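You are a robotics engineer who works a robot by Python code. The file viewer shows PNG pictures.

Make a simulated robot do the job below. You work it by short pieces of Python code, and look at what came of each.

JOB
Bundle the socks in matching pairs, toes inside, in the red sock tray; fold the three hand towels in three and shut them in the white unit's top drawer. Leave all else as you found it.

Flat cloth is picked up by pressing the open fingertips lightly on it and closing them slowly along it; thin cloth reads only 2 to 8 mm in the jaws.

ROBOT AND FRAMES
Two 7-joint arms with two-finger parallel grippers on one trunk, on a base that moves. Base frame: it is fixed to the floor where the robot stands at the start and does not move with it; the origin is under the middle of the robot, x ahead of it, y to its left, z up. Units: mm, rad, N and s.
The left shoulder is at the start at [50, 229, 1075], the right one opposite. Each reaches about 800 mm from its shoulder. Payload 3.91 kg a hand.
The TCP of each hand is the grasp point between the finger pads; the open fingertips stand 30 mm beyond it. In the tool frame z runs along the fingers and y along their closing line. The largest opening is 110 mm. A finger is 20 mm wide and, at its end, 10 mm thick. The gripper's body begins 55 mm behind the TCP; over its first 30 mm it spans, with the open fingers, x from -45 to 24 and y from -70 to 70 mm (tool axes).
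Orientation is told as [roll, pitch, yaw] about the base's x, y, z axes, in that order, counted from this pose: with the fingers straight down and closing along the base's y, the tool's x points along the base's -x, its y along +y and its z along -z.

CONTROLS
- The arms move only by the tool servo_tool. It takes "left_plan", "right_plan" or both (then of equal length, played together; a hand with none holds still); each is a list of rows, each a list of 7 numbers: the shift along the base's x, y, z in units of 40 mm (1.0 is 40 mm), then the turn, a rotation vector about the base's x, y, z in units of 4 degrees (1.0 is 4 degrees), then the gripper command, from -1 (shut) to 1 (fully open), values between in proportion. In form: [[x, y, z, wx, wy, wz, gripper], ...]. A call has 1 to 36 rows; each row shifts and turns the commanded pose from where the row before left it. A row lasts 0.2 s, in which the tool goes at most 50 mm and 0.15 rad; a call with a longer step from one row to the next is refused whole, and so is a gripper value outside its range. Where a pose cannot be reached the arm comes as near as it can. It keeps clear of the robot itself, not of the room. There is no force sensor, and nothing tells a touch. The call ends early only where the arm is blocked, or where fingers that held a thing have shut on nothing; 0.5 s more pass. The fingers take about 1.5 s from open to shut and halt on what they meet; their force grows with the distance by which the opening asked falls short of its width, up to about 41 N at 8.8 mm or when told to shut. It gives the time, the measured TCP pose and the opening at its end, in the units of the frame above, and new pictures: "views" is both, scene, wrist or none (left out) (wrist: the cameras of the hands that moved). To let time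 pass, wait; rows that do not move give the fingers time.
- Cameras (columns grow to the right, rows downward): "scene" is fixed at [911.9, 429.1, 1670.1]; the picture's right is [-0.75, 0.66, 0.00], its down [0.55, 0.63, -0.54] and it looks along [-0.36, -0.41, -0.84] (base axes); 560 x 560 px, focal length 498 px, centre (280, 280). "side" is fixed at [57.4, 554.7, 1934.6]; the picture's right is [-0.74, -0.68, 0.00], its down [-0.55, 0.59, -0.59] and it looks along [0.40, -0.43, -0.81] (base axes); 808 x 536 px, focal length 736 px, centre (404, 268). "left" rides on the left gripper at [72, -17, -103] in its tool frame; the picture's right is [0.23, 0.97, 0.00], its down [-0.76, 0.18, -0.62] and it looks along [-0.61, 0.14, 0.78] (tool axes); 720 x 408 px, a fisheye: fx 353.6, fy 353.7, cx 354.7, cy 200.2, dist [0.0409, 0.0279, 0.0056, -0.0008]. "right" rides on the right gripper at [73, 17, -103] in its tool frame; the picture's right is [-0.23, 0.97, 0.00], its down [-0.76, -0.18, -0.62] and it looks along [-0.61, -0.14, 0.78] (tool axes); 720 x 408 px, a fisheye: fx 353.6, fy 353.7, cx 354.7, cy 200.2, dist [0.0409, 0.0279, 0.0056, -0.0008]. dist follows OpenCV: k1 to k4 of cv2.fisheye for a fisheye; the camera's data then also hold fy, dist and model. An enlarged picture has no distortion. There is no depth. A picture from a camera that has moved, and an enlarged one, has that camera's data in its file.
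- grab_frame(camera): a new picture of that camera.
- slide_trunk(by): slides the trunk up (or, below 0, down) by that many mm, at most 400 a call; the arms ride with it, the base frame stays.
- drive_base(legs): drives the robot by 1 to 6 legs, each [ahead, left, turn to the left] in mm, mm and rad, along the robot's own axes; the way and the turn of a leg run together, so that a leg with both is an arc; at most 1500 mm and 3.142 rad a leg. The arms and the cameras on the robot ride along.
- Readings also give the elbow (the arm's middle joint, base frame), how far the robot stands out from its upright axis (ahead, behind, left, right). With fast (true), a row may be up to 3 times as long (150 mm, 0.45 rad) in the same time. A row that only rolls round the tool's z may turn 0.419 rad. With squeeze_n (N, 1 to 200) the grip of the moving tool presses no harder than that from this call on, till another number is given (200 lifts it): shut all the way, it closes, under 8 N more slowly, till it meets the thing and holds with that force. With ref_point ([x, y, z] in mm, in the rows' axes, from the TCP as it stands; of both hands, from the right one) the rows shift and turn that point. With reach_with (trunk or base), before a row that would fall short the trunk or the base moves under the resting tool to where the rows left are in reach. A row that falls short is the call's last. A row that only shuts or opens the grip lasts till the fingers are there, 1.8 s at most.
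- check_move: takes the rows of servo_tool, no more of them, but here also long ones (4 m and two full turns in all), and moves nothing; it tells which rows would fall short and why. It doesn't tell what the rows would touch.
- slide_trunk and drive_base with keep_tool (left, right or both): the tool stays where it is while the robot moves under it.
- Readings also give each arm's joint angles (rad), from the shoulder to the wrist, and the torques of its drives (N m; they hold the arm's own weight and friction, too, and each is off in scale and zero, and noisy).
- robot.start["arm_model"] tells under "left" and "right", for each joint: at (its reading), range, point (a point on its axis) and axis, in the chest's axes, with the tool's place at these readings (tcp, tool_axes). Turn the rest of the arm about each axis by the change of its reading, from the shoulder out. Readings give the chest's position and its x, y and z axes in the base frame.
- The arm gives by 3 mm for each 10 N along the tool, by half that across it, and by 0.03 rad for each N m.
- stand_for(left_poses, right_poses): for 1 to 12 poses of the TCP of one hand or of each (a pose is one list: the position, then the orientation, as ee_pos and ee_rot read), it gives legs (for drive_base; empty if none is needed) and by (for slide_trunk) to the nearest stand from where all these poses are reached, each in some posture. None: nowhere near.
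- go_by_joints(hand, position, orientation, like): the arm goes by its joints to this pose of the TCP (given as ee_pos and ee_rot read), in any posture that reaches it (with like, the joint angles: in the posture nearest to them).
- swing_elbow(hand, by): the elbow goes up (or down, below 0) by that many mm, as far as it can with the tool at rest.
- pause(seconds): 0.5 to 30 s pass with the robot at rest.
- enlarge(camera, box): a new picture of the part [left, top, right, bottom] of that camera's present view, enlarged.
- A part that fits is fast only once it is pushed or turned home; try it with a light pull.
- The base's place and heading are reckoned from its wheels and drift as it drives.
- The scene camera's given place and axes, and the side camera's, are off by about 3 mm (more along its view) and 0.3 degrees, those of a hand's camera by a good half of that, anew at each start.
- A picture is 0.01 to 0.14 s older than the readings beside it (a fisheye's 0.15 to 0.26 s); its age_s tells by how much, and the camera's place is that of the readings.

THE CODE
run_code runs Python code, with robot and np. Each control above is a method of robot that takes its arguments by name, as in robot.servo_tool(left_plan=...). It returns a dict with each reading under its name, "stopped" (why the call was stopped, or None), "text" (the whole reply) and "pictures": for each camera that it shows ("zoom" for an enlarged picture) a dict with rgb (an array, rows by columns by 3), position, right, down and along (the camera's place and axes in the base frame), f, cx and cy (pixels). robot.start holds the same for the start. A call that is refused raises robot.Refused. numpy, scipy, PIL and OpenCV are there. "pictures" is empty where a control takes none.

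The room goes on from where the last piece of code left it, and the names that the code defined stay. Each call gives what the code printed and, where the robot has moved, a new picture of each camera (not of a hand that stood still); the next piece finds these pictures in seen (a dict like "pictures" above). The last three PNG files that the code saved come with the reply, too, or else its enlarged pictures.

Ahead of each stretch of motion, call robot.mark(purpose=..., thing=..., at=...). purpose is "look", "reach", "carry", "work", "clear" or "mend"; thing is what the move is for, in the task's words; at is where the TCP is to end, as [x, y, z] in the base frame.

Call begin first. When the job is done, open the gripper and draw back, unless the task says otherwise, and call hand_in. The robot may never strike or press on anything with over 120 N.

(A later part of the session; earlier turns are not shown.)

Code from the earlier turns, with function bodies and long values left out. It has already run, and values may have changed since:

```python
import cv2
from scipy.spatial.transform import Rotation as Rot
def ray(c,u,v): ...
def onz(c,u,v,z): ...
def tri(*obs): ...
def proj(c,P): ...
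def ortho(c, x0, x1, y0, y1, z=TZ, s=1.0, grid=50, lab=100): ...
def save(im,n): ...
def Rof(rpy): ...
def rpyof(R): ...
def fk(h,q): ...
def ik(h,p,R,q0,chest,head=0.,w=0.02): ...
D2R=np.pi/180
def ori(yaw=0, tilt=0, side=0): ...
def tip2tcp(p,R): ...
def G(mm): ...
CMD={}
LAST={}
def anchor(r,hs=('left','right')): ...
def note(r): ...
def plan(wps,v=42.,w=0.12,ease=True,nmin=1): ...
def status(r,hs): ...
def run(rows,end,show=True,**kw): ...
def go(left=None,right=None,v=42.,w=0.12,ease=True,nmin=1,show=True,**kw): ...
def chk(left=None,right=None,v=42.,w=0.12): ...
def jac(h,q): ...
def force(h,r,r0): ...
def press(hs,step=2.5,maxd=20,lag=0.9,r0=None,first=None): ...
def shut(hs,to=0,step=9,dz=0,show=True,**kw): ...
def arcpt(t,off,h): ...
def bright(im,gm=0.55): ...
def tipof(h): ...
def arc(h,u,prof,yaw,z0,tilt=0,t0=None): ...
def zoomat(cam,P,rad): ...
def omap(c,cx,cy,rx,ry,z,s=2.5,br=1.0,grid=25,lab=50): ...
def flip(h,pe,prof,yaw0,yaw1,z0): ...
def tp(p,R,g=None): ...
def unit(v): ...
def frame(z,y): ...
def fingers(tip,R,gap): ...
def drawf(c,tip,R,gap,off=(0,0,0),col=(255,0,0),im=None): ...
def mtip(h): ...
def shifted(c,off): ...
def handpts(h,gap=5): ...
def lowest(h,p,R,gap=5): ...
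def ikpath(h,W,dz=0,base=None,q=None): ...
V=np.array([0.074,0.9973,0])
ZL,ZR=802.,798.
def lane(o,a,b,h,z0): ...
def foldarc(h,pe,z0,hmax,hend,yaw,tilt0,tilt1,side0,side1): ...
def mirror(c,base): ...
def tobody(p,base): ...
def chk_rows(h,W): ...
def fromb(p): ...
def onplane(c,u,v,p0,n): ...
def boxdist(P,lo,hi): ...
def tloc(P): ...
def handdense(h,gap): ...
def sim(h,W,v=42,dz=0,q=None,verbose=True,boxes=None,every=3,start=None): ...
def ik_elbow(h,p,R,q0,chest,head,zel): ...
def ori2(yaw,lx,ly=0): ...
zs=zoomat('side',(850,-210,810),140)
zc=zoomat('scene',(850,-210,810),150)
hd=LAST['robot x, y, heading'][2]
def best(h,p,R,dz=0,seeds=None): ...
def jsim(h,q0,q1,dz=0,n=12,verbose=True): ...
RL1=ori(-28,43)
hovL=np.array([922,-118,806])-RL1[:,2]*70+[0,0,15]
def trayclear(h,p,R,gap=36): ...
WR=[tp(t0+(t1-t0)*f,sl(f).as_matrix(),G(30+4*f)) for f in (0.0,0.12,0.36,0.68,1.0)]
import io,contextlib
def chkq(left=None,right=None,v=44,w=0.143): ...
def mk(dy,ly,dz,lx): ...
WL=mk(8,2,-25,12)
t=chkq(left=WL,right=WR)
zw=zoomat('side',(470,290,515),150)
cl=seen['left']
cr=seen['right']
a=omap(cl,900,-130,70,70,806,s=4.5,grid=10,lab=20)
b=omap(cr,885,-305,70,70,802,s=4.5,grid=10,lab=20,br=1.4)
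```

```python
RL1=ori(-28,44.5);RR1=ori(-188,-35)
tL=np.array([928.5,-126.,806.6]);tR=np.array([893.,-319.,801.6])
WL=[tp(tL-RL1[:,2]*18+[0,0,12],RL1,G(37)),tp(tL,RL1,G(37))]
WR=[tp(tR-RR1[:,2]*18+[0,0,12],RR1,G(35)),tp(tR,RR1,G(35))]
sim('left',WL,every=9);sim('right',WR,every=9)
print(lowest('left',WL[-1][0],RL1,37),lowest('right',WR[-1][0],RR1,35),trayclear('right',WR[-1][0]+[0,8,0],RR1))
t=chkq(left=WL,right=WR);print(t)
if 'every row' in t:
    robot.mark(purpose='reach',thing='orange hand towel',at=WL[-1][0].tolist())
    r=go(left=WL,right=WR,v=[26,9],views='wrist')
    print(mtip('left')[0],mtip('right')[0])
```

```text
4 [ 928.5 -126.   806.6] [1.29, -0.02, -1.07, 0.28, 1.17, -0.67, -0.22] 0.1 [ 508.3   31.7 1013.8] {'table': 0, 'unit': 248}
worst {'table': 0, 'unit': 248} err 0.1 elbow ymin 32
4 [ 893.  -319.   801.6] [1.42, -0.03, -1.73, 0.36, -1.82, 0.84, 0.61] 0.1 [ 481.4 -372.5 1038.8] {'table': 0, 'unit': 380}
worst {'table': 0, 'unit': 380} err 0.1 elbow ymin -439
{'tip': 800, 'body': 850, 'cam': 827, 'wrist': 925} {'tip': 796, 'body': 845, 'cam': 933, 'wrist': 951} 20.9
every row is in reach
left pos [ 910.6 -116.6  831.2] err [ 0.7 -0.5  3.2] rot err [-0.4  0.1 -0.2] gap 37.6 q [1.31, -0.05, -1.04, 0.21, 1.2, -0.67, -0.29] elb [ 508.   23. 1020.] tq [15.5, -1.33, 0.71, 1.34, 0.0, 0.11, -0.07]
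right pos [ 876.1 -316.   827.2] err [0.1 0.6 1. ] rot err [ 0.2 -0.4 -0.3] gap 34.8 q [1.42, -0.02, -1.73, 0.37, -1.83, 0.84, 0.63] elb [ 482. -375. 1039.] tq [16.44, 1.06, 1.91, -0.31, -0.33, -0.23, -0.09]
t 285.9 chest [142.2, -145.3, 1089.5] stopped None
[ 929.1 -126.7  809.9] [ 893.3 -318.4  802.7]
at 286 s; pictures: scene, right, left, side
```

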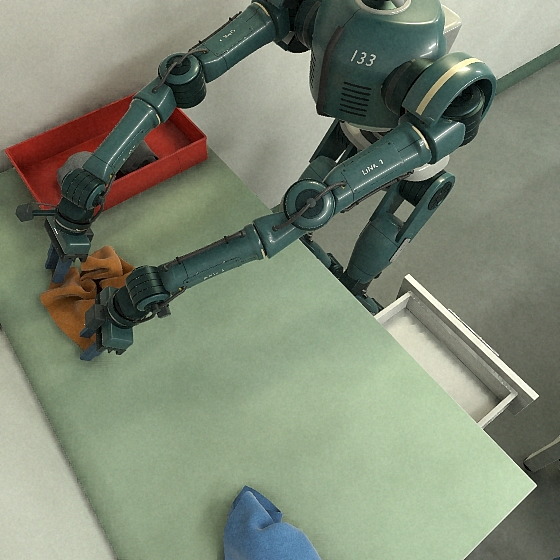

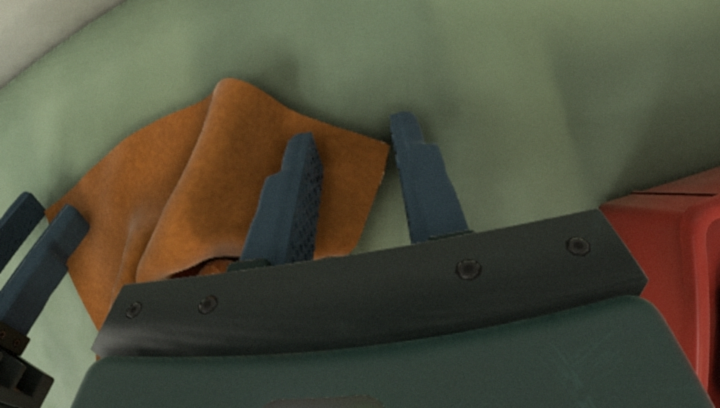

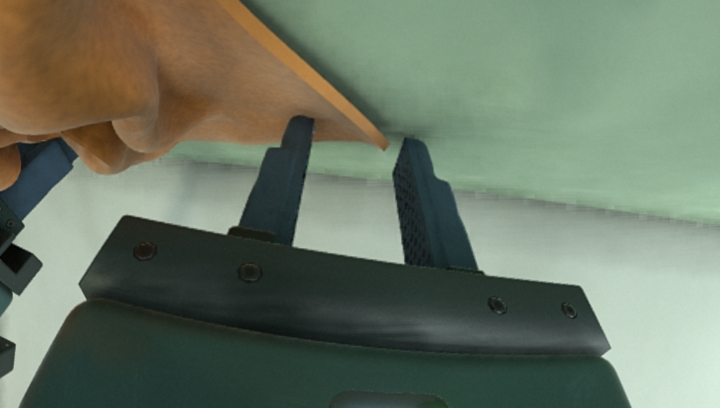

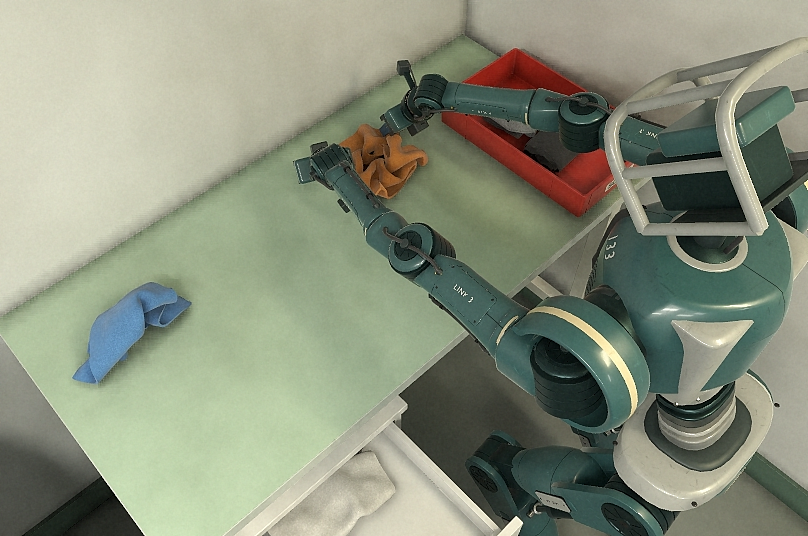

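```python
dL=-np.array([0.469,0.883,0]);dR=np.array([0.139,0.990,0])
aL=CMD['left'][0].copy();aR=CMD['right'][0].copy()
robot.mark(purpose='reach',thing='orange hand towel',at=(aL+dL*12).tolist())
r=go(left=[(aL+dL*2.4,None,G(30)),(aL+dL*12+[0,0,0.5],None,G(0)),(None,None,G(0))],right=[(aR+dR*2+[0,0,-1.5],None,G(30)),(aR+dR*11+[0,0,-1.5],None,G(0)),(None,None,G(0))],v=2.4,ease=False,views='wrist')
```

```text
left pos [ 905.6 -126.7  831.1] err [1.3 0.  2.6] rot err [-0.1 -0.3 -0.2] gap 5.6 q [1.28, -0.01, -1.09, 0.35, 1.13, -0.68, -0.15] elb [ 508.   35. 1010.] tq [14.65, -0.93, 1.28, 1.72, 0.1, -0.16, -0.02]
right pos [ 878.  -305.9  827.1] err [ 0.5 -0.2  2.4] rot err [ 0.2 -0.4 -0.5] gap 2.4 q [1.41, -0.09, -1.71, 0.26, -1.81, 0.83, 0.58] elb [ 481. -352. 1036.] tq [15.07, 1.3, 1.38, 0.0, -0.13, 0.08, -0.14]
t 292.3 chest [142.2, -145.2, 1089.5] stopped None
at 292 s; pictures: scene, right, left, side
```

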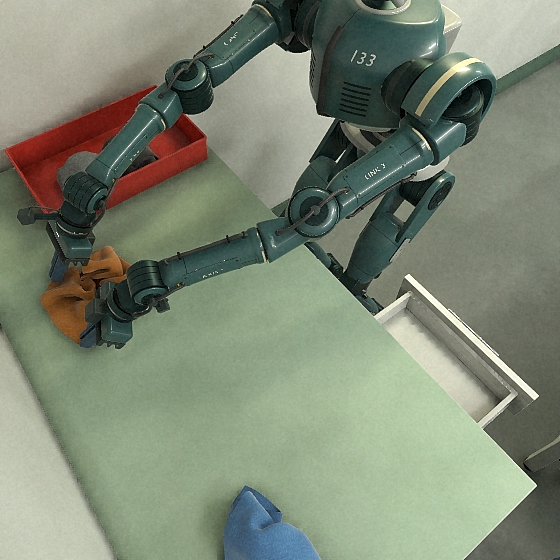

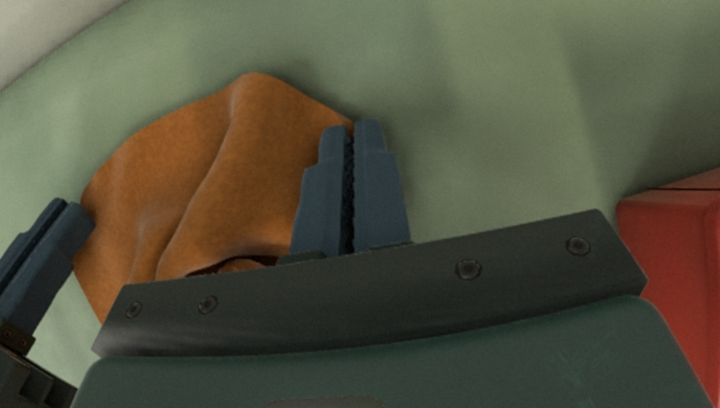

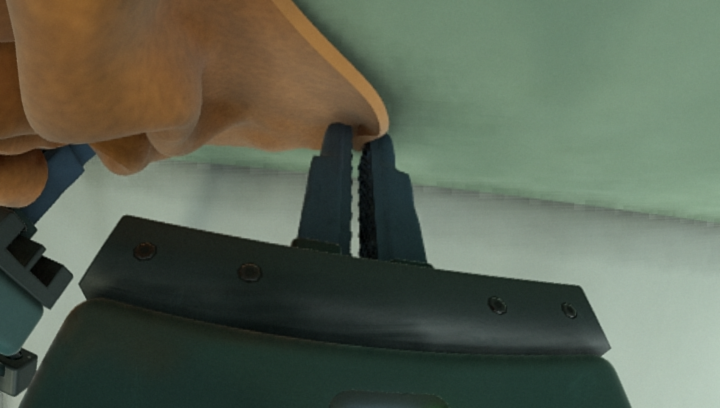

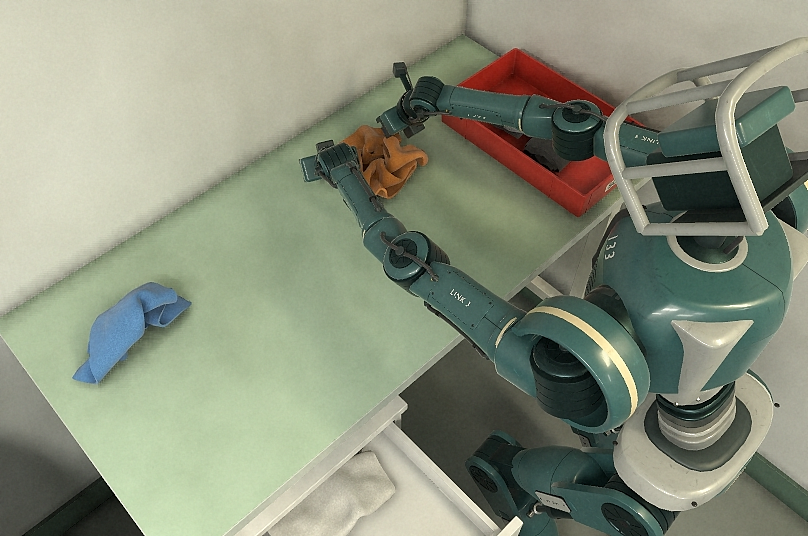

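```python
a=robot.enlarge(camera='left',box=[300,85,420,205])['pictures']['zoom'];b=robot.enlarge(camera='right',box=[295,85,415,205])['pictures']['zoom']
save(np.hstack([cv2.resize(bright(a['rgb'],1.5),(600,600)),cv2.resize(bright(b['rgb'],2.0),(600,600))]),'z1')
z=zoomat('scene',(900,-220,815),130);save(bright(z['rgb'],1.2),'z2')
```

```text
at 292 s; pictures: z1.png, z2.png
```

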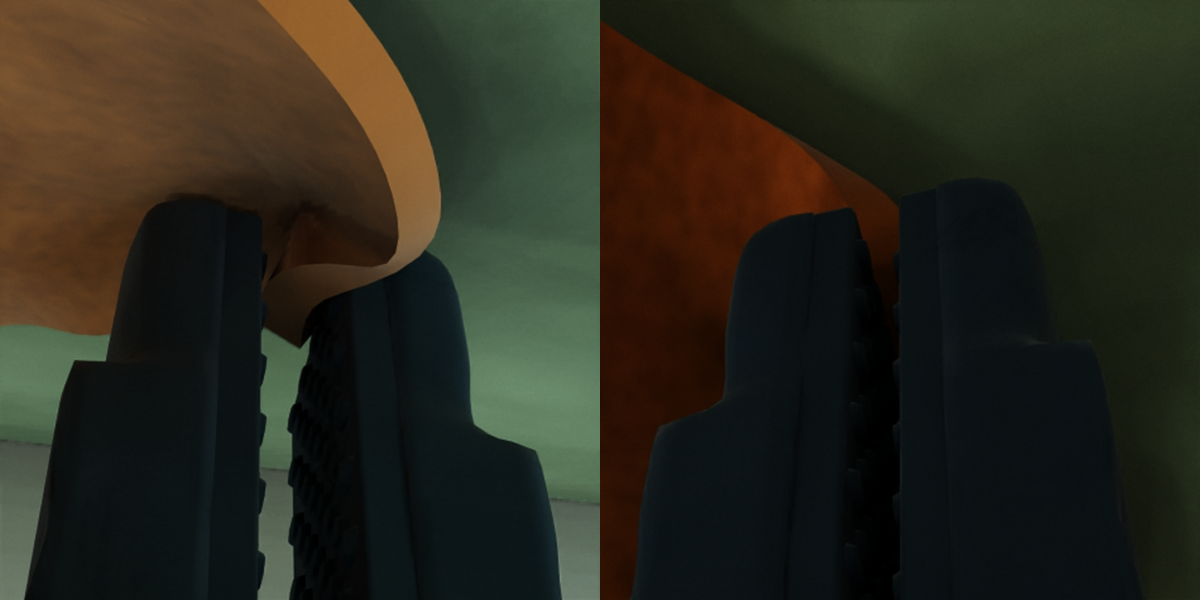

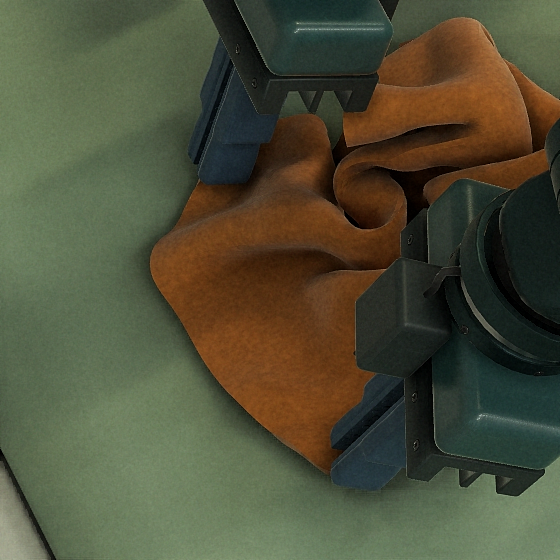

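```python
print(tipof('left'),tipof('right'))
LW=[tp((900,-118,880),ori(-32,45)),tp((825,-62,1020),ori(-45,46)),tp((690,22,1150),ori(-62,48,3)),tp((500,82,1180),ori(-74,50,6))]
RW=[tp((872,-300,876),ori(-180,-36)),tp((800,-258,1016),ori(-160,-40)),tp((670,-184,1146),ori(-132,-44,4)),tp((483,-133,1176),ori(-108,-46,10))]
ql=sim('left',LW,every=2);qr=sim('right',RW,every=2)
print(chkq(left=LW,right=RW))
print([round(np.linalg.norm((a[0]+30*a[1][:,2])-(b[0]+30*b[1][:,2]))) for a,b in zip(LW,RW)])
```

```text
[ 922.9 -136.6  807.1] [ 894.5 -308.1  800.1]
2 [ 907.2 -123.8  860.3] [1.28, 0.2, -1.12, 0.75, 1.08, -0.84, 0.02] 0.0 [ 509.7   99.1 1010.6] {'table': 50, 'unit': 303}
4 [876.  -99.5 934.4] [1.33, 0.38, -1.07, 1.05, 1.16, -1.01, 0.0] 0.0 [ 504.6  156.3 1028.7] {'table': 124, 'unit': 361}
6 [ 836.6  -70.2 1003.4] [1.38, 0.53, -1.0, 1.25, 1.3, -1.16, -0.07] 0.0 [ 492.8  200.9 1049. ] {'table': 188, 'unit': 401}
8 [ 789.9  -37.1 1067.1] [1.44, 0.67, -0.92, 1.4, 1.45, -1.3, -0.14] 0.0 [ 475.4  239.  1068.2] {'table': 207, 'unit': 421}
10 [ 734.    -0.6 1125.6] [1.49, 0.8, -0.82, 1.52, 1.61, -1.44, -0.2] 0.0 [ 452.7  272.9 1085.6] {'table': 225, 'unit': 441}
12 [ 669.6   30.7 1156. ] [1.49, 0.95, -0.72, 1.66, 1.78, -1.53, -0.23] 0.0 [ 420.9  307.2 1089.7] {'table': 233, 'unit': 450}
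14 [ 593.8   57.5 1172.4] [1.46, 1.13, -0.61, 1.84, 1.98, -1.56, -0.22] 0.0 [ 373.8  343.1 1090. ] {'table': 245, 'unit': 462}
16 [ 518.3   77.8 1179.7] [1.4, 1.36, -0.5, 1.99, 2.21, -1.54, -0.25] 0.0 [ 310.2  373.2 1094.4] {'table': 276, 'unit': 487}
17 [ 500.   82. 1180.] [1.39, 1.43, -0.48, 2.03, 2.27, -1.52, -0.28] 0.0 [ 289.6  379.4 1097.2] {'table': 290, 'unit': 498}
worst {'table': 17, 'unit': 276} err 0.1 elbow ymin 66
2 [ 880.  -303.2  852.8] [1.53, 0.13, -1.74, 0.71, -1.86, 0.91, 0.7] 0.0 [ 481.2 -421.8 1072.6] {'table': 44, 'unit': 411}
4 [ 850.9 -288.9  926.9] [1.66, 0.3, -1.7, 1.04, -1.83, 0.98, 0.66] 0.0 [ 468.9 -472.8 1113.2] {'table': 118, 'unit': 462}
6 [ 812.9 -265.6  996.7] [1.76, 0.4, -1.64, 1.26, -1.76, 1.03, 0.57] 0.0 [ 453.  -503.  1144.2] {'table': 187, 'unit': 502}
8 [ 767.6 -237.9 1061.1] [1.85, 0.47, -1.56, 1.42, -1.66, 1.09, 0.46] 0.0 [ 438.2 -520.4 1169.2] {'table': 251, 'unit': 543}
10 [ 713.3 -204.7 1120.9] [1.93, 0.5, -1.46, 1.53, -1.54, 1.16, 0.37] 0.0 [ 426.3 -527.3 1191.9] {'table': 298, 'unit': 582}
12 [ 650.1 -176.6 1152. ] [1.98, 0.53, -1.39, 1.68, -1.46, 1.18, 0.33] 0.0 [ 415.2 -536.9 1203.4] {'table': 304, 'unit': 601}
14 [ 575.5 -153.7 1168.4] [2.03, 0.57, -1.31, 1.87, -1.39, 1.19, 0.36] 0.0 [ 403.2 -546.9 1213.4] {'table': 309, 'unit': 610}
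16 [ 501.  -136.5 1175.7] [2.07, 0.59, -1.24, 2.04, -1.32, 1.18, 0.42] 0.0 [ 393.1 -552.2 1223.7] {'table': 313, 'unit': 613}
17 [ 483. -133. 1176.] [2.08, 0.59, -1.22, 2.08, -1.3, 1.18, 0.44] 0.0 [ 390.9 -552.8 1226.4] {'table': 313, 'unit': 613}
worst {'table': 11, 'unit': 386} err 0.1 elbow ymin -553
every row is in reach
[184, 198, 207, 216]
at 292 s; pictures: scene, side
```

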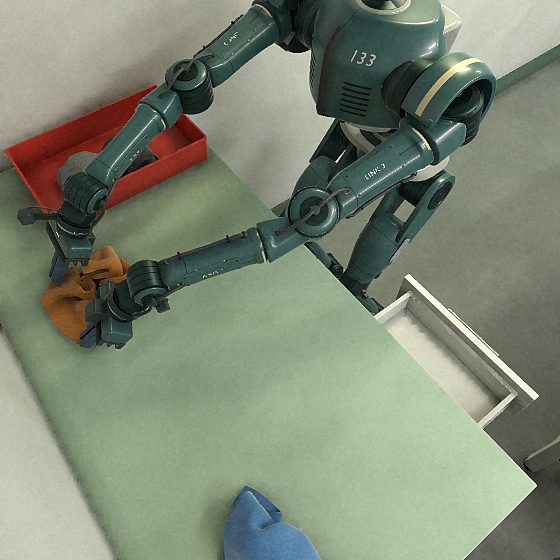

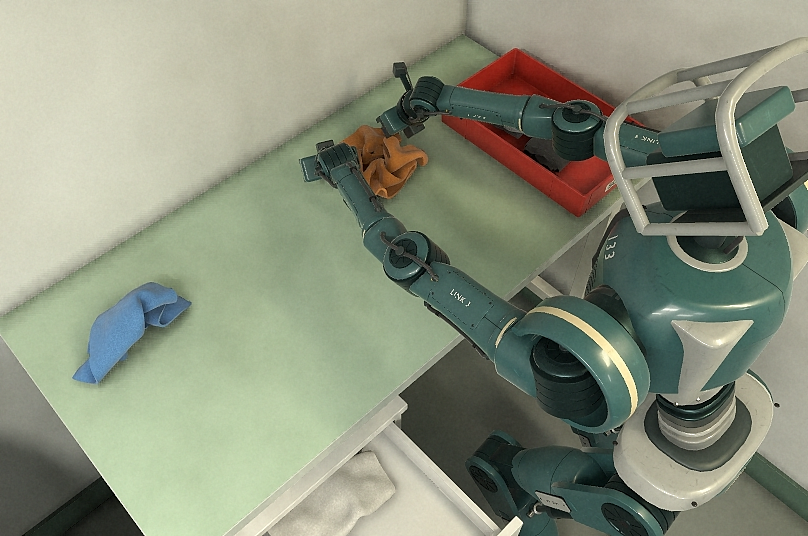

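```python
robot.mark(purpose='carry',thing='orange hand towel',at=LW[-1][0].tolist())
LW2=LW[:2]+[tp((690,22,1165),ori(-62,48,3))];RW2=RW[:2]+[tp((670,-184,1161),ori(-132,-44,4))]
r=go(left=LW2,right=RW2,v=[22,32,34],views='both')
z=zoomat('scene',(680,-80,1000),260);save(z['rgb'],'z1')
z=zoomat('side',(680,-80,1000),240);save(z['rgb'],'z2')
```

```text
left pos [ 678.2   40.7 1184.1] err [ 0.  -0.2 -0.9] rot err [-0.2  0.1 -0.2] gap 2.8 q [1.55, 0.88, -0.77, 1.58, 1.75, -1.53, -0.22] elb [ 436.  293. 1099.] tq [12.6, -0.2, 4.83, -0.45, 0.09, 0.8, -0.01]
right pos [ 655.1 -197.6 1181.7] err [ 0.6  0.4 -0.8] rot err [ 0.1 -0.2 -0.2] gap 2.2 q [2.0, 0.51, -1.4, 1.6, -1.46, 1.2, 0.32] elb [ 419. -530. 1208.] tq [12.65, 1.06, 6.94, -1.69, -0.33, -0.54, -0.2]
t 296.3 chest [143.3, -145.3, 1089.5] stopped None
at 297 s; pictures: scene, right, left, side, z1.png, z2.png
```

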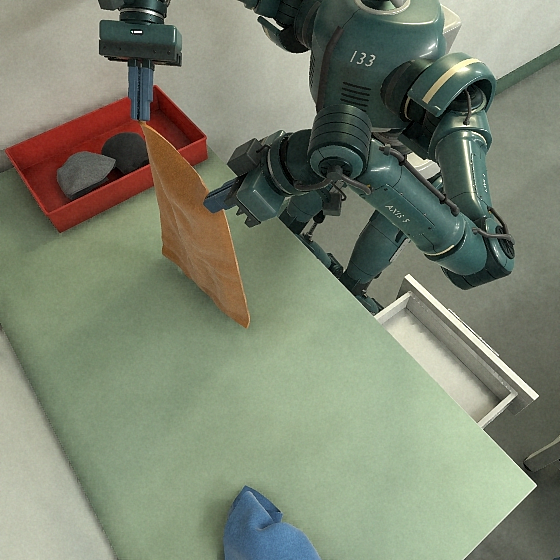

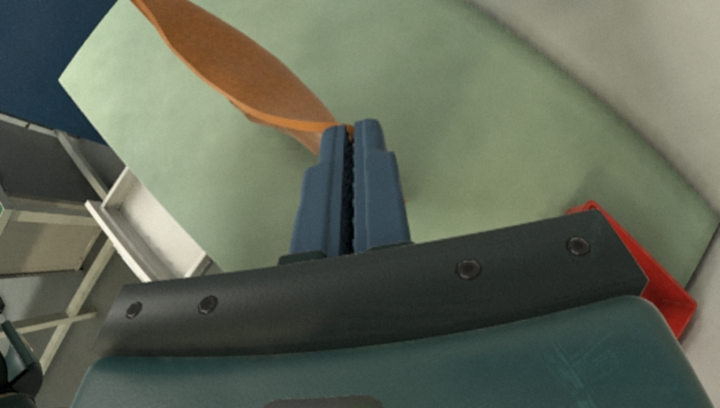

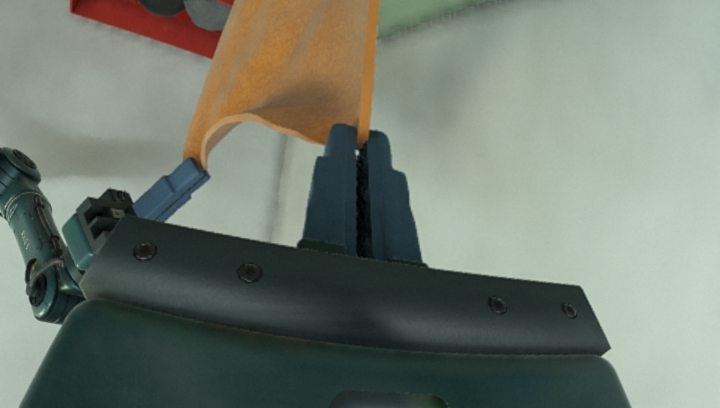

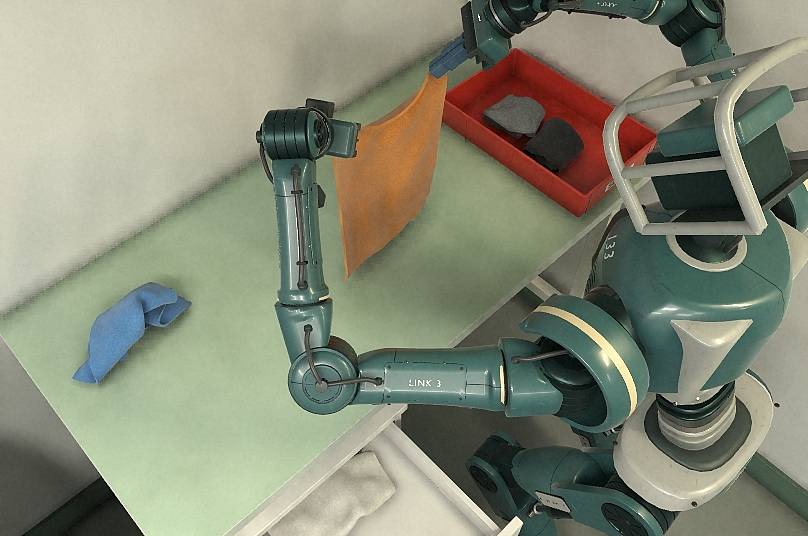

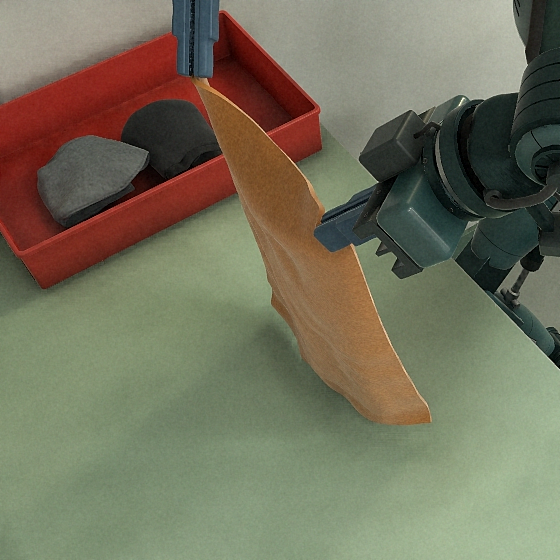

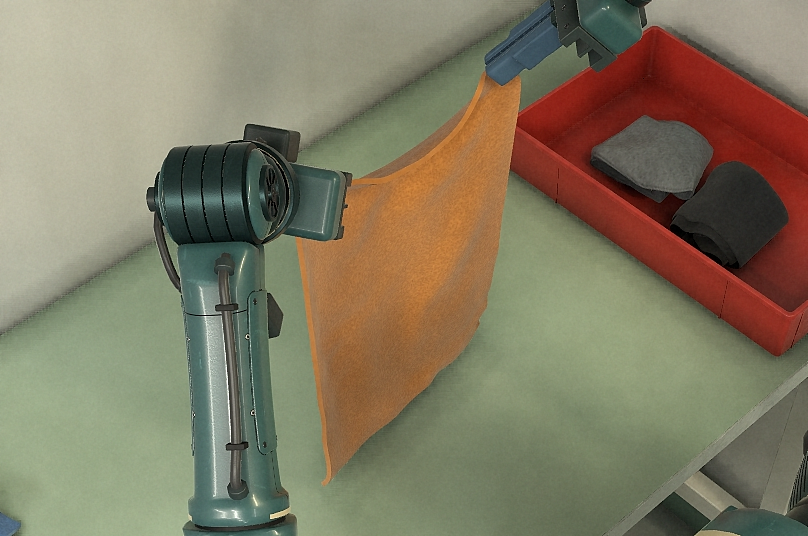

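```python
z1=zoomat('scene',(680,-80,1000),260);z2=zoomat('side',(680,-80,1000),240)
A=tri((z1,430,421),(z2,326,484));B=tri((z1,272,303),(z2,478,322));print(A,B,np.linalg.norm(A[0]-B[0]))
print('right tip',tri((z1,197,78),(z2,488,72)),mtip('right')[0],mtip('left')[0])
a=zoomat('side',(680,-80,820),130);b=zoomat('scene',(680,-80,830),150);save(a['rgb'],'z1');save(b['rgb'],'z2')
a1=robot.enlarge(camera='left',box=[170,60,420,260])['pictures']['zoom'];save(bright(a1['rgb'],1.3),'z3')
```

```text
(array([631.5,  72.6, 881.5]), [5.1, 5.1]) (array([ 661. , -158.9,  875.7]), [1.9, 1.9]) 233.4463760798553
right tip (array([ 667.8, -168.9, 1168.6]), [2.1, 2.1]) [ 670.7 -183.6 1160.2] [ 689.9   21.7 1164.1]
at 301 s; pictures: z1.png, z2.png, z3.png
```

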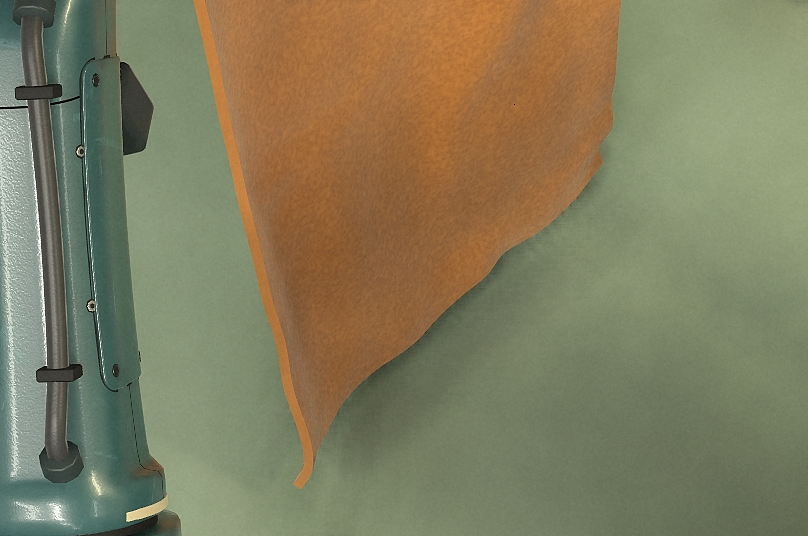

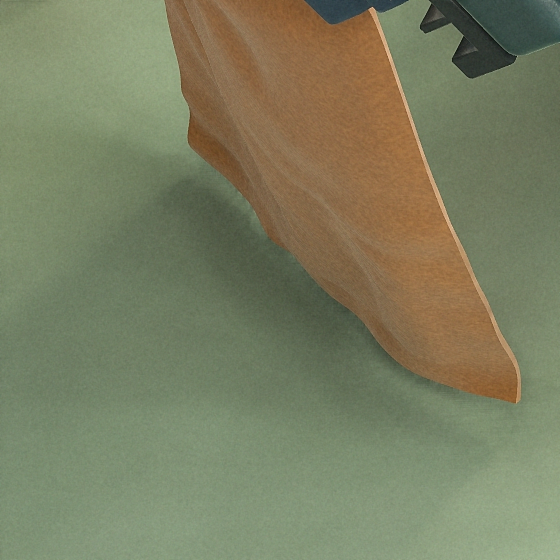

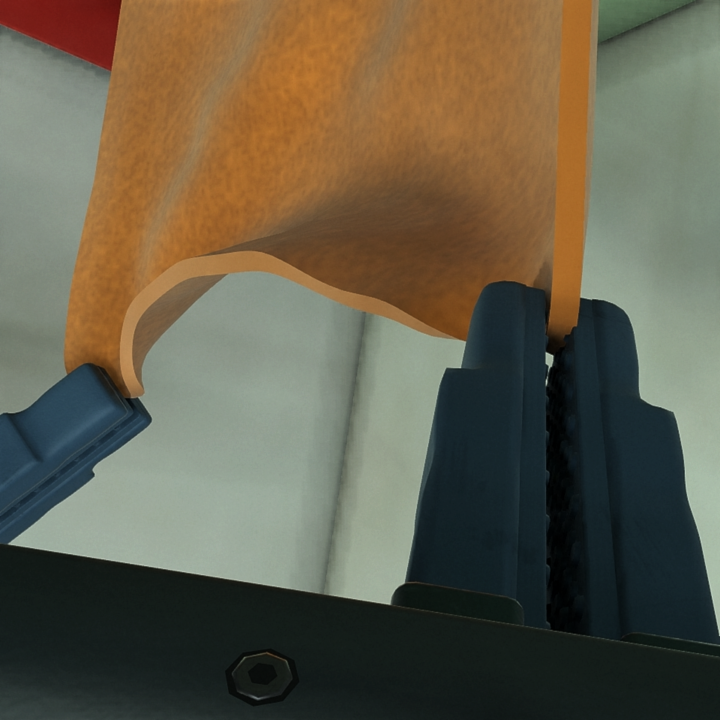

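```python
A=tri((a,298,487),(b,518,402));B=tri((a,602,163),(b,189,144));print(A,B,np.linalg.norm(A[0]-B[0]))
def curve_tri(c1,P1,c2,P2,n=40):
    def dens(P,n):
        P=np.array(P,float);d=np.r_[0,np.cumsum(np.linalg.norm(np.diff(P,axis=0),axis=1))];t=np.linspace(0,d[-1],n)
        return np.c_[np.interp(t,d,P[:,0]),np.interp(t,d,P[:,1])]
    Q2=dens(P2,200);out=[]
    for u in np.array(P1,float):
        rs=[tri((c1,*u),(c2,*v)) for v in Q2];e=[x[1][0] for x in rs];i=int(np.argmin(e));out.append(np.r_[rs[i][0],e[i]])
    return np.array(out)
hem=curve_tri(a,[(298,487),(322,440),(350,390),(415,345),(455,300),(505,252),(560,215),(602,163)],b,[(518,402),(470,392),(420,375),(385,350),(355,315),(320,282),(275,240),(245,197),(189,144)])
print(np.round(hem))
top=curve_tri(z2,[(355,181),(385,179),(420,162),(455,130),(476,100),(486,78)],z1,[(322,212),(312,190),(290,160),(255,125),(225,98),(200,82)]);print(np.round(top))
```

```text
(array([628.5,  49.9, 820.7]), [2.6, 2.6]) (array([ 659.1, -201.1,  812.9]), [0.1, 0.1]) 253.06446123247255
[[ 631.   45.  816.    0.]
 [ 646.   15.  808.    0.]
 [ 656.  -15.  809.    0.]
 [ 655.  -59.  803.    0.]
 [ 658.  -90.  806.    0.]
 [ 659. -128.  809.    0.]
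 [ 655. -165.  807.    0.]
 [ 659. -201.  813.    0.]]
[[ 667.  -14. 1158.    0.]
 [ 660.  -39. 1148.    0.]
 [ 654.  -74. 1146.    0.]
 [ 655. -117. 1151.    0.]
 [ 661. -148. 1159.    0.]
 [ 667. -166. 1165.    2.]]
at 301 s; pictures: none, as the robot has not moved
```

```python
def oL(tilt,lean,dyaw=0): return Rot.from_rotvec(-V*lean*D2R).as_matrix()@ori(-94.2+dyaw,tilt)
def oR(tilt,lean,dyaw=0): return Rot.from_rotvec(-V*lean*D2R).as_matrix()@ori(-94.2-dyaw,-tilt)
oO=(724,-30)
def both(prof,o,bl=118,br=-122,dl=0,dr=0):
    L=[tp(lane(o,-a,bl,h+dl,ZL),oL(t,l,dy)) for a,h,t,l,dy in prof];R=[tp(lane(o,-a,br,h+dr,ZR),oR(t,l,dy)) for a,h,t,l,dy in prof];return L,R
P1=[(-6,380,50,10,12)]
P2=[(0,358,50,10,8),(42,326,50,10,4),(102,268,50,8,0),(172,198,48,5,0),(235,130,46,0,0)]
P3=[(215,112,43,-8,0),(182,82,39,-16,0),(153,45,35,-24,0),(139,16,32,-28,0)]
L,R=both(P1+P2+P3,oO)
ql=sim('left',L,every=2);qr=sim('right',R,every=2)
print(chkq(left=L,right=R))
print(lowest('left',L[-1][0],L[-1][1],20),lowest('right',R[-1][0],R[-1][1],20),[trayclear('right',x[0]+[0,10,0],x[1]) for x in R[-4:]])
# second fold pinch reach
for h,b,z in(('left',108,ZL),('right',-112,ZR)):
    Rr=ori(-94.2,0,5);print(best(h,tip2tcp(lane(oO,-18,b,0,z),Rr),Rr,-70 if False else 0,[ql if h=='left' else qr]) if False else ik(h,tip2tcp(lane(oO,-18,b,0,z),Rr),Rr,ql if h=='left' else qr,np.array(LAST['chest position']),hd,w=0.005))
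```

```text
2 [ 723.7   60.5 1177.3] [1.58, 0.83, -0.74, 1.28, 1.8, -1.63, -0.58] 0.0 [ 447.1  280.1 1107.3] {'table': 247, 'unit': 463}
4 [ 738.9   86.9 1181.9] [1.64, 0.75, -0.72, 0.98, 1.85, -1.76, -0.97] 0.0 [ 460.5  261.5 1120.8] {'table': 258, 'unit': 475}
6 [ 691.5   90.7 1128.5] [1.44, 0.88, -0.67, 1.22, 1.98, -1.77, -1.04] 0.0 [ 434.9  294.1 1078. ] {'table': 219, 'unit': 436}
8 [ 630.2   95.3 1069.2] [1.18, 1.09, -0.61, 1.53, 2.12, -1.67, -1.06] 0.0 [ 380.6  335.8 1046.1] {'table': 202, 'unit': 417}
10 [ 570.3   99.7 1009.5] [0.92, 1.35, -0.61, 1.81, 2.25, -1.47, -1.13] 0.0 [ 306.5  372.7 1055.3] {'table': 198, 'unit': 411}
12 [504.2 104.5 943.6] [0.76, 1.64, -0.78, 2.04, 2.38, -1.23, -1.31] 0.0 [ 239.3  388.  1105.8] {'table': 133, 'unit': 346}
14 [524.  103.2 909. ] [0.82, 1.41, -0.81, 1.89, 2.2, -1.44, -1.1] 0.0 [ 290.6  377.5 1056. ] {'table': 98, 'unit': 311}
16 [572.9  99.6 858. ] [0.96, 1.08, -0.94, 1.54, 2.02, -1.69, -1.01] 0.0 [ 368.8  333.8 1007.6] {'table': 46, 'unit': 259}
18 [594.1  98.  818. ] [1.01, 0.92, -1.02, 1.31, 1.93, -1.79, -1.04] 0.0 [404.3 301.4 990.8] {'table': 6, 'unit': 219}
worst {'table': 6, 'unit': 219} err 0.0 elbow ymin 261
2 [ 701.  -169.7 1170.9] [1.94, 0.44, -1.35, 1.42, -1.39, 1.17, 0.03] 0.0 [ 434.  -512.  1196.5] {'table': 298, 'unit': 615}
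4 [ 720.2 -155.8 1176.9] [1.85, 0.37, -1.26, 1.25, -1.29, 1.17, -0.34] 0.0 [ 449.  -494.8 1178. ] {'table': 289, 'unit': 615}
6 [ 710.7 -151.4 1149.7] [1.75, 0.38, -1.2, 1.24, -1.2, 1.19, -0.61] 0.0 [ 455.7 -496.8 1149.8] {'table': 272, 'unit': 589}
8 [ 642.6 -146.3 1095.3] [1.65, 0.52, -1.22, 1.59, -1.22, 1.11, -0.53] 0.0 [ 440.1 -537.3 1118.5] {'table': 252, 'unit': 539}
10 [ 582.4 -141.9 1035.4] [1.56, 0.63, -1.27, 1.87, -1.29, 1.01, -0.41] 0.0 [ 423.7 -564.  1093.3] {'table': 224, 'unit': 485}
12 [ 519.2 -137.1  972.9] [1.49, 0.7, -1.36, 2.12, -1.45, 0.91, -0.22] 0.0 [ 409.6 -580.8 1072.3] {'table': 162, 'unit': 430}
14 [ 485.  -134.8  920.2] [1.41, 0.7, -1.44, 2.17, -1.51, 0.89, -0.14] 0.0 [ 407.7 -580.  1051. ] {'table': 110, 'unit': 385}
16 [ 532.3 -138.1  881.2] [1.35, 0.56, -1.44, 1.82, -1.26, 1.07, -0.36] 0.0 [ 429.5 -546.5 1031.9] {'table': 69, 'unit': 353}
18 [ 569.7 -140.9  829.3] [1.29, 0.39, -1.46, 1.43, -1.14, 1.26, -0.54] 0.0 [ 449.8 -499.5 1010.5] {'table': 17, 'unit': 309}
19 [ 576.3 -141.4  814. ] [1.28, 0.35, -1.47, 1.33, -1.13, 1.3, -0.58] 0.0 [ 453.9 -485.9 1005.1] {'table': 2, 'unit': 297}
worst {'table': 2, 'unit': 297} err 0.0 elbow ymin -585
every row is in reach
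{'tip': 804, 'body': 838, 'cam': 864, 'wrist': 947} {'tip': 800, 'body': 824, 'cam': 914, 'wrist': 943} [np.float64(147.4), np.float64(133.3), np.float64(121.1), np.float64(109.2)]
(array([ 1.2,  0.7, -1.2,  1.4,  1.2, -1.6, -1. ]), np.float64(0.00031488769834732416), np.float64(2.0900487846019617e-05), array([ 452. ,  257.4, 1008.1]))
(array([ 1.5, -0.1, -1.8,  0.9, -1.6,  1.3, -0.6]), np.float64(0.0010433568616611546), np.float64(2.0335636237081673e-05), array([ 485. , -362.5, 1071.5]))
at 302 s; pictures: scene, side
```

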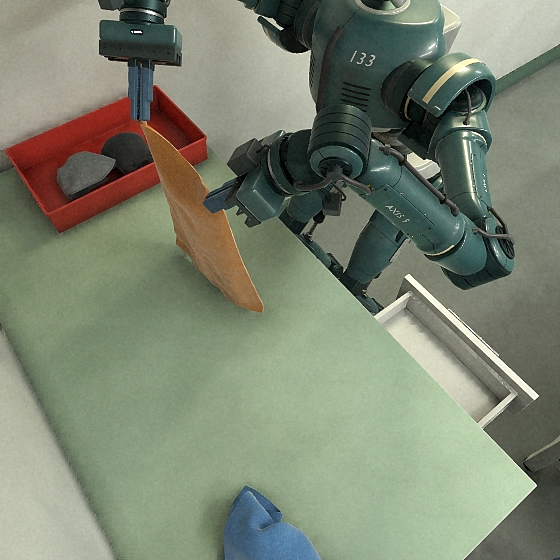

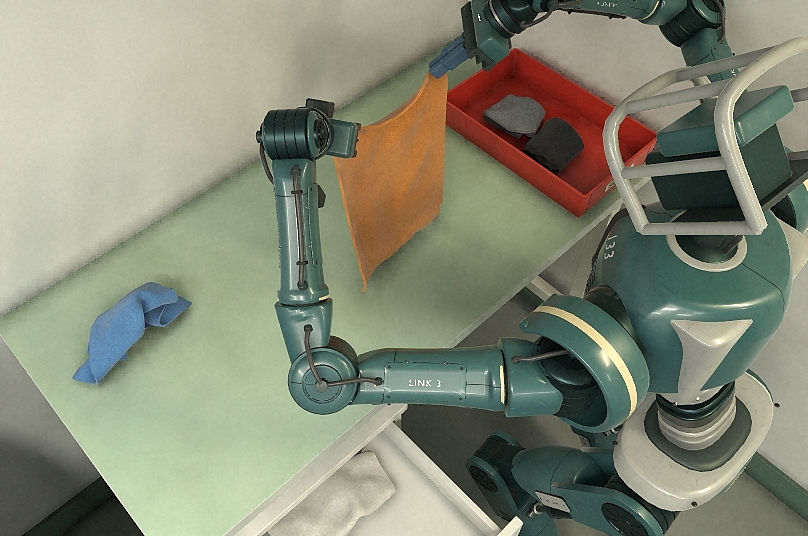

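```python
oO=(724,-14)
P1=[(-6,380,42,10,12)]
P2=[(0,358,41,10,8),(42,326,38,9,4),(102,268,34,6,0),(172,198,30,2,0),(235,130,27,-4,0)]
P3=[(215,112,27,-11,0),(182,82,27,-19,0),(153,45,27,-26,0),(139,16,27,-30,0)]
L,R=both(P1+P2+P3,oO)
ql=sim('left',L,every=2);qr=sim('right',R,every=2)
print(chkq(left=L,right=R))
print(lowest('left',L[-1][0],L[-1][1],20),lowest('right',R[-1][0],R[-1][1],20))
```

```text
2 [ 723.3   69.7 1178.4] [1.62, 0.82, -0.76, 1.25, 1.77, -1.68, -0.59] 0.0 [ 447.9  278.3 1115.7] {'table': 255, 'unit': 471}
4 [ 738.9  102.8 1182.1] [1.72, 0.73, -0.79, 0.92, 1.77, -1.84, -0.99] 0.0 [ 461.1  256.2 1140.3] {'table': 273, 'unit': 490}
6 [ 694.7  106.5 1131. ] [1.58, 0.86, -0.77, 1.18, 1.85, -1.87, -1.02] 0.0 [ 441.7  286.5 1105.3] {'table': 245, 'unit': 462}
8 [ 634.6  110.9 1073.6] [1.4, 1.04, -0.76, 1.51, 1.95, -1.83, -0.97] 0.0 [ 399.4  325.6 1075. ] {'table': 223, 'unit': 440}
10 [ 576.4  115.2 1015.8] [1.23, 1.25, -0.77, 1.8, 2.01, -1.71, -0.93] 0.0 [ 342.8  359.4 1065.4] {'table': 207, 'unit': 420}
12 [511.3 119.9 953. ] [1.07, 1.48, -0.85, 2.05, 2.06, -1.54, -0.95] 0.0 [ 279.3  382.  1080.3] {'table': 145, 'unit': 358}
14 [521.8 119.3 910.9] [1.05, 1.34, -0.93, 1.91, 2.01, -1.64, -0.92] 0.0 [ 315.5  369.8 1056.1] {'table': 101, 'unit': 314}
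16 [573.8 115.5 856.8] [1.07, 1.05, -1.04, 1.51, 1.94, -1.8, -0.98] 0.0 [ 384.9  326.2 1017.4] {'table': 46, 'unit': 259}
18 [594.1 114.  818. ] [1.07, 0.91, -1.09, 1.27, 1.89, -1.85, -1.06] 0.0 [412.8 297.5 999.8] {'table': 6, 'unit': 219}
worst {'table': 6, 'unit': 219} err 0.0 elbow ymin 256
2 [ 700.8 -161.8 1172.2] [1.96, 0.39, -1.36, 1.38, -1.38, 1.21, 0.03] 0.0 [ 437.3 -498.8 1204.1] {'table': 301, 'unit': 614}
4 [ 720.1 -140.9 1177.7] [1.91, 0.28, -1.3, 1.15, -1.3, 1.25, -0.33] 0.0 [ 453.1 -466.4 1196.3] {'table': 296, 'unit': 612}
6 [ 710.2 -135.4 1149.3] [1.85, 0.26, -1.27, 1.12, -1.24, 1.31, -0.56] 0.0 [ 460.5 -461.9 1179.2] {'table': 288, 'unit': 584}
8 [ 644.  -130.4 1096.8] [1.8, 0.37, -1.31, 1.45, -1.25, 1.3, -0.43] 0.0 [ 454.4 -492.5 1162.6] {'table': 280, 'unit': 536}
10 [ 585.9 -126.1 1039. ] [1.75, 0.43, -1.37, 1.7, -1.29, 1.26, -0.28] 0.0 [ 450.5 -510.2 1145.7] {'table': 230, 'unit': 484}
12 [ 526.6 -121.6  980. ] [1.7, 0.46, -1.44, 1.93, -1.36, 1.19, -0.1] 0.0 [ 449.2 -518.7 1128.9] {'table': 172, 'unit': 432}
14 [ 481.9 -118.4  923.4] [1.62, 0.45, -1.52, 2.03, -1.41, 1.14, 0.01] 0.0 [ 452.5 -516.9 1104.2] {'table': 115, 'unit': 381}
16 [ 532.2 -122.1  881.4] [1.47, 0.39, -1.51, 1.67, -1.22, 1.24, -0.29] 0.0 [ 459.9 -498.6 1060.5] {'table': 71, 'unit': 343}
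18 [ 570.3 -124.9  828.1] [1.35, 0.27, -1.52, 1.3, -1.12, 1.35, -0.52] 0.0 [ 466.2 -464.2 1023.6] {'table': 16, 'unit': 297}
19 [ 576.3 -125.4  814. ] [1.32, 0.24, -1.52, 1.22, -1.11, 1.37, -0.57] 0.0 [ 466.9 -454.6 1015.2] {'table': 2, 'unit': 286}
worst {'table': 2, 'unit': 286} err 0.0 elbow ymin -519
every row is in reach
{'tip': 804, 'body': 839, 'cam': 874, 'wrist': 953} {'tip': 800, 'body': 827, 'cam': 912, 'wrist': 950}
at 302 s; pictures: scene, side
```

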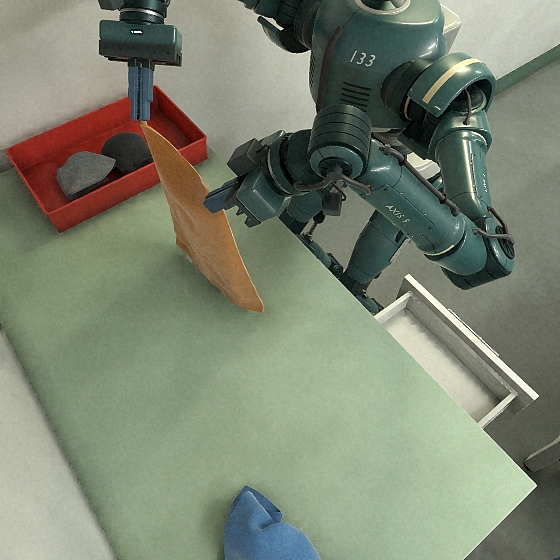

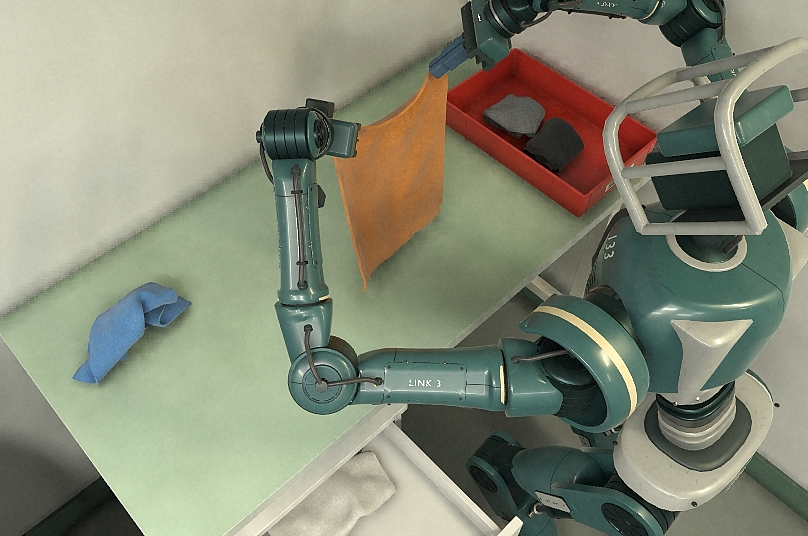

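```python
L,R=both([(-6,384,44,10,12)],oO)
L=[tp((696,36,1183),ori(-65,47,4))]+L;R=[tp((677,-178,1179),ori(-128,-44,5))]+R
robot.mark(purpose='work',thing='orange hand towel',at=L[-1][0].tolist())
r=go(left=L,right=R,v=16,views='both')
z1=zoomat('scene',(730,-14,1000),260);save(z1['rgb'],'z1')
z2=zoomat('side',(730,-14,1000),240);save(z2['rgb'],'z2')
```

```text
left pos [ 732.3  119.9 1205.3] err [ 0.1 -4.3 -1.2] rot err [-0.6  0.1 -0.5] gap 2.6 q [1.71, 0.71, -0.75, 0.89, 1.78, -1.84, -1.03] elb [ 464.  252. 1139.] tq [14.9, 4.61, 3.59, -0.23, -1.28, 0.03, -0.02]
right pos [ 710.4 -149.9 1201.5] err [-1.1  6.  -1. ] rot err [ 0.9 -0.1  0.4] gap 2.2 q [1.87, 0.26, -1.24, 1.09, -1.24, 1.25, -0.51] elb [ 459. -460. 1187.] tq [15.2, 7.12, 4.97, -2.6, -1.08, 0.55, -0.21]
t 303.8 chest [143.2, -145.2, 1089.5] stopped None
at 304 s; pictures: scene, right, left, side, z1.png, z2.png
```

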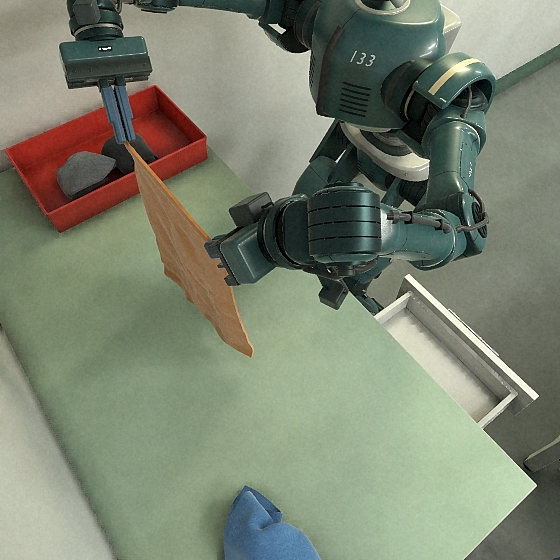

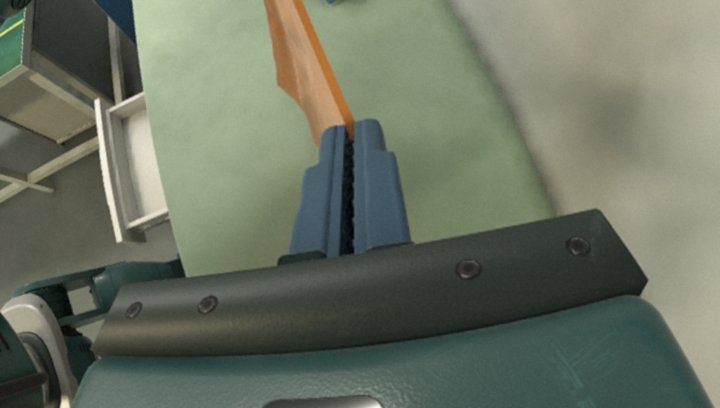

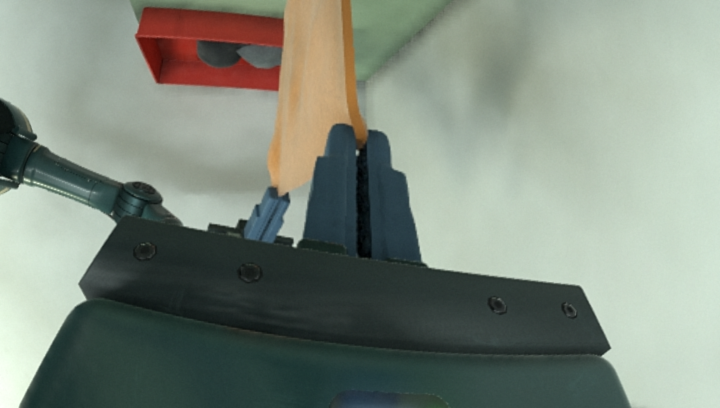

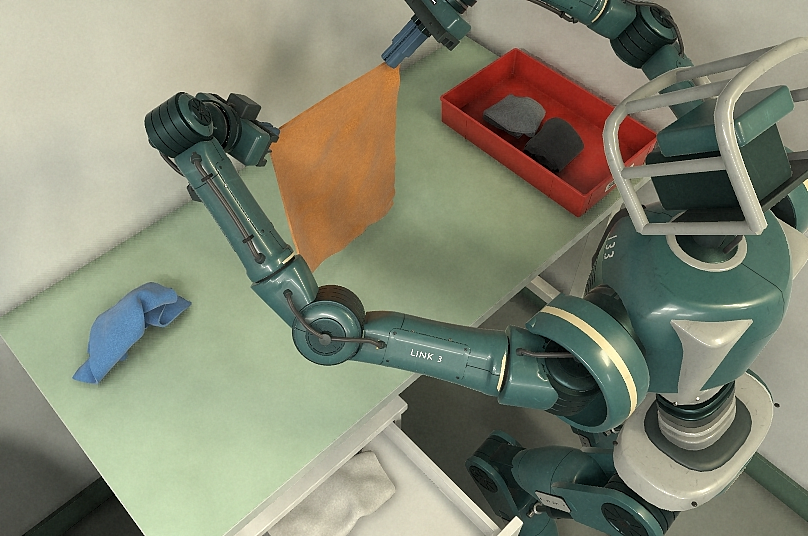

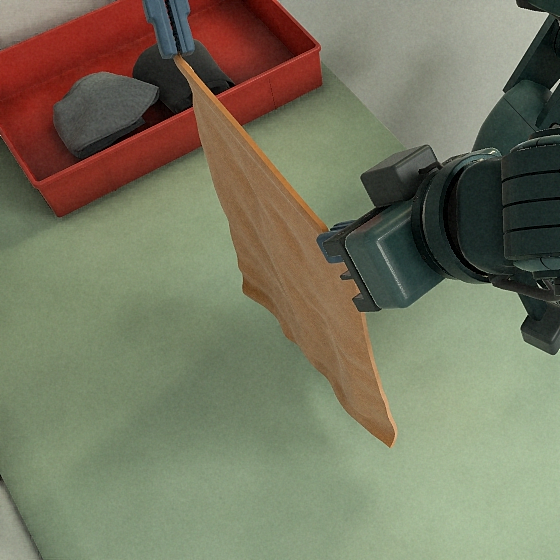

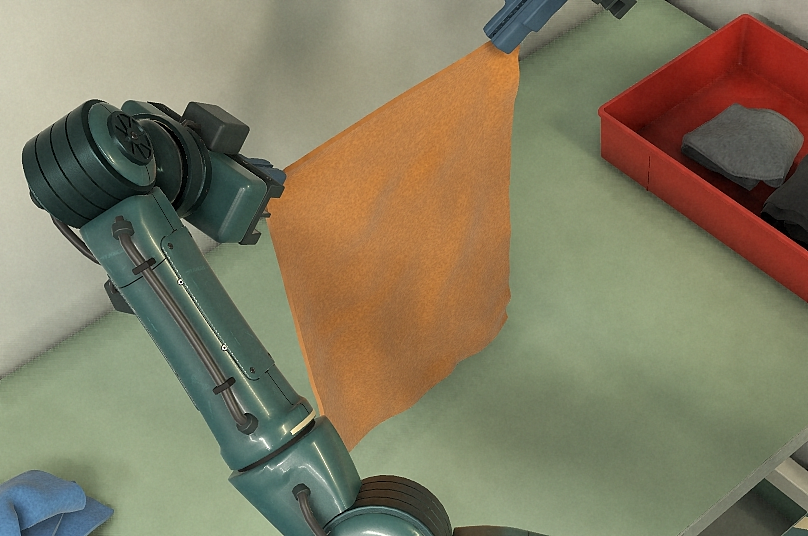

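```python
robot.pause(seconds=0.5) if False else None
z1=zoomat('scene',(730,-14,850),150);z2=zoomat('side',(730,-14,850),140)
save(z1['rgb'],'z1');save(z2['rgb'],'z2')
print(mtip('left')[0],mtip('right')[0])
```

```text
[ 738.6   98.7 1185. ] [ 719.8 -129.8 1181.3]
at 306 s; pictures: z1.png, z2.png
```

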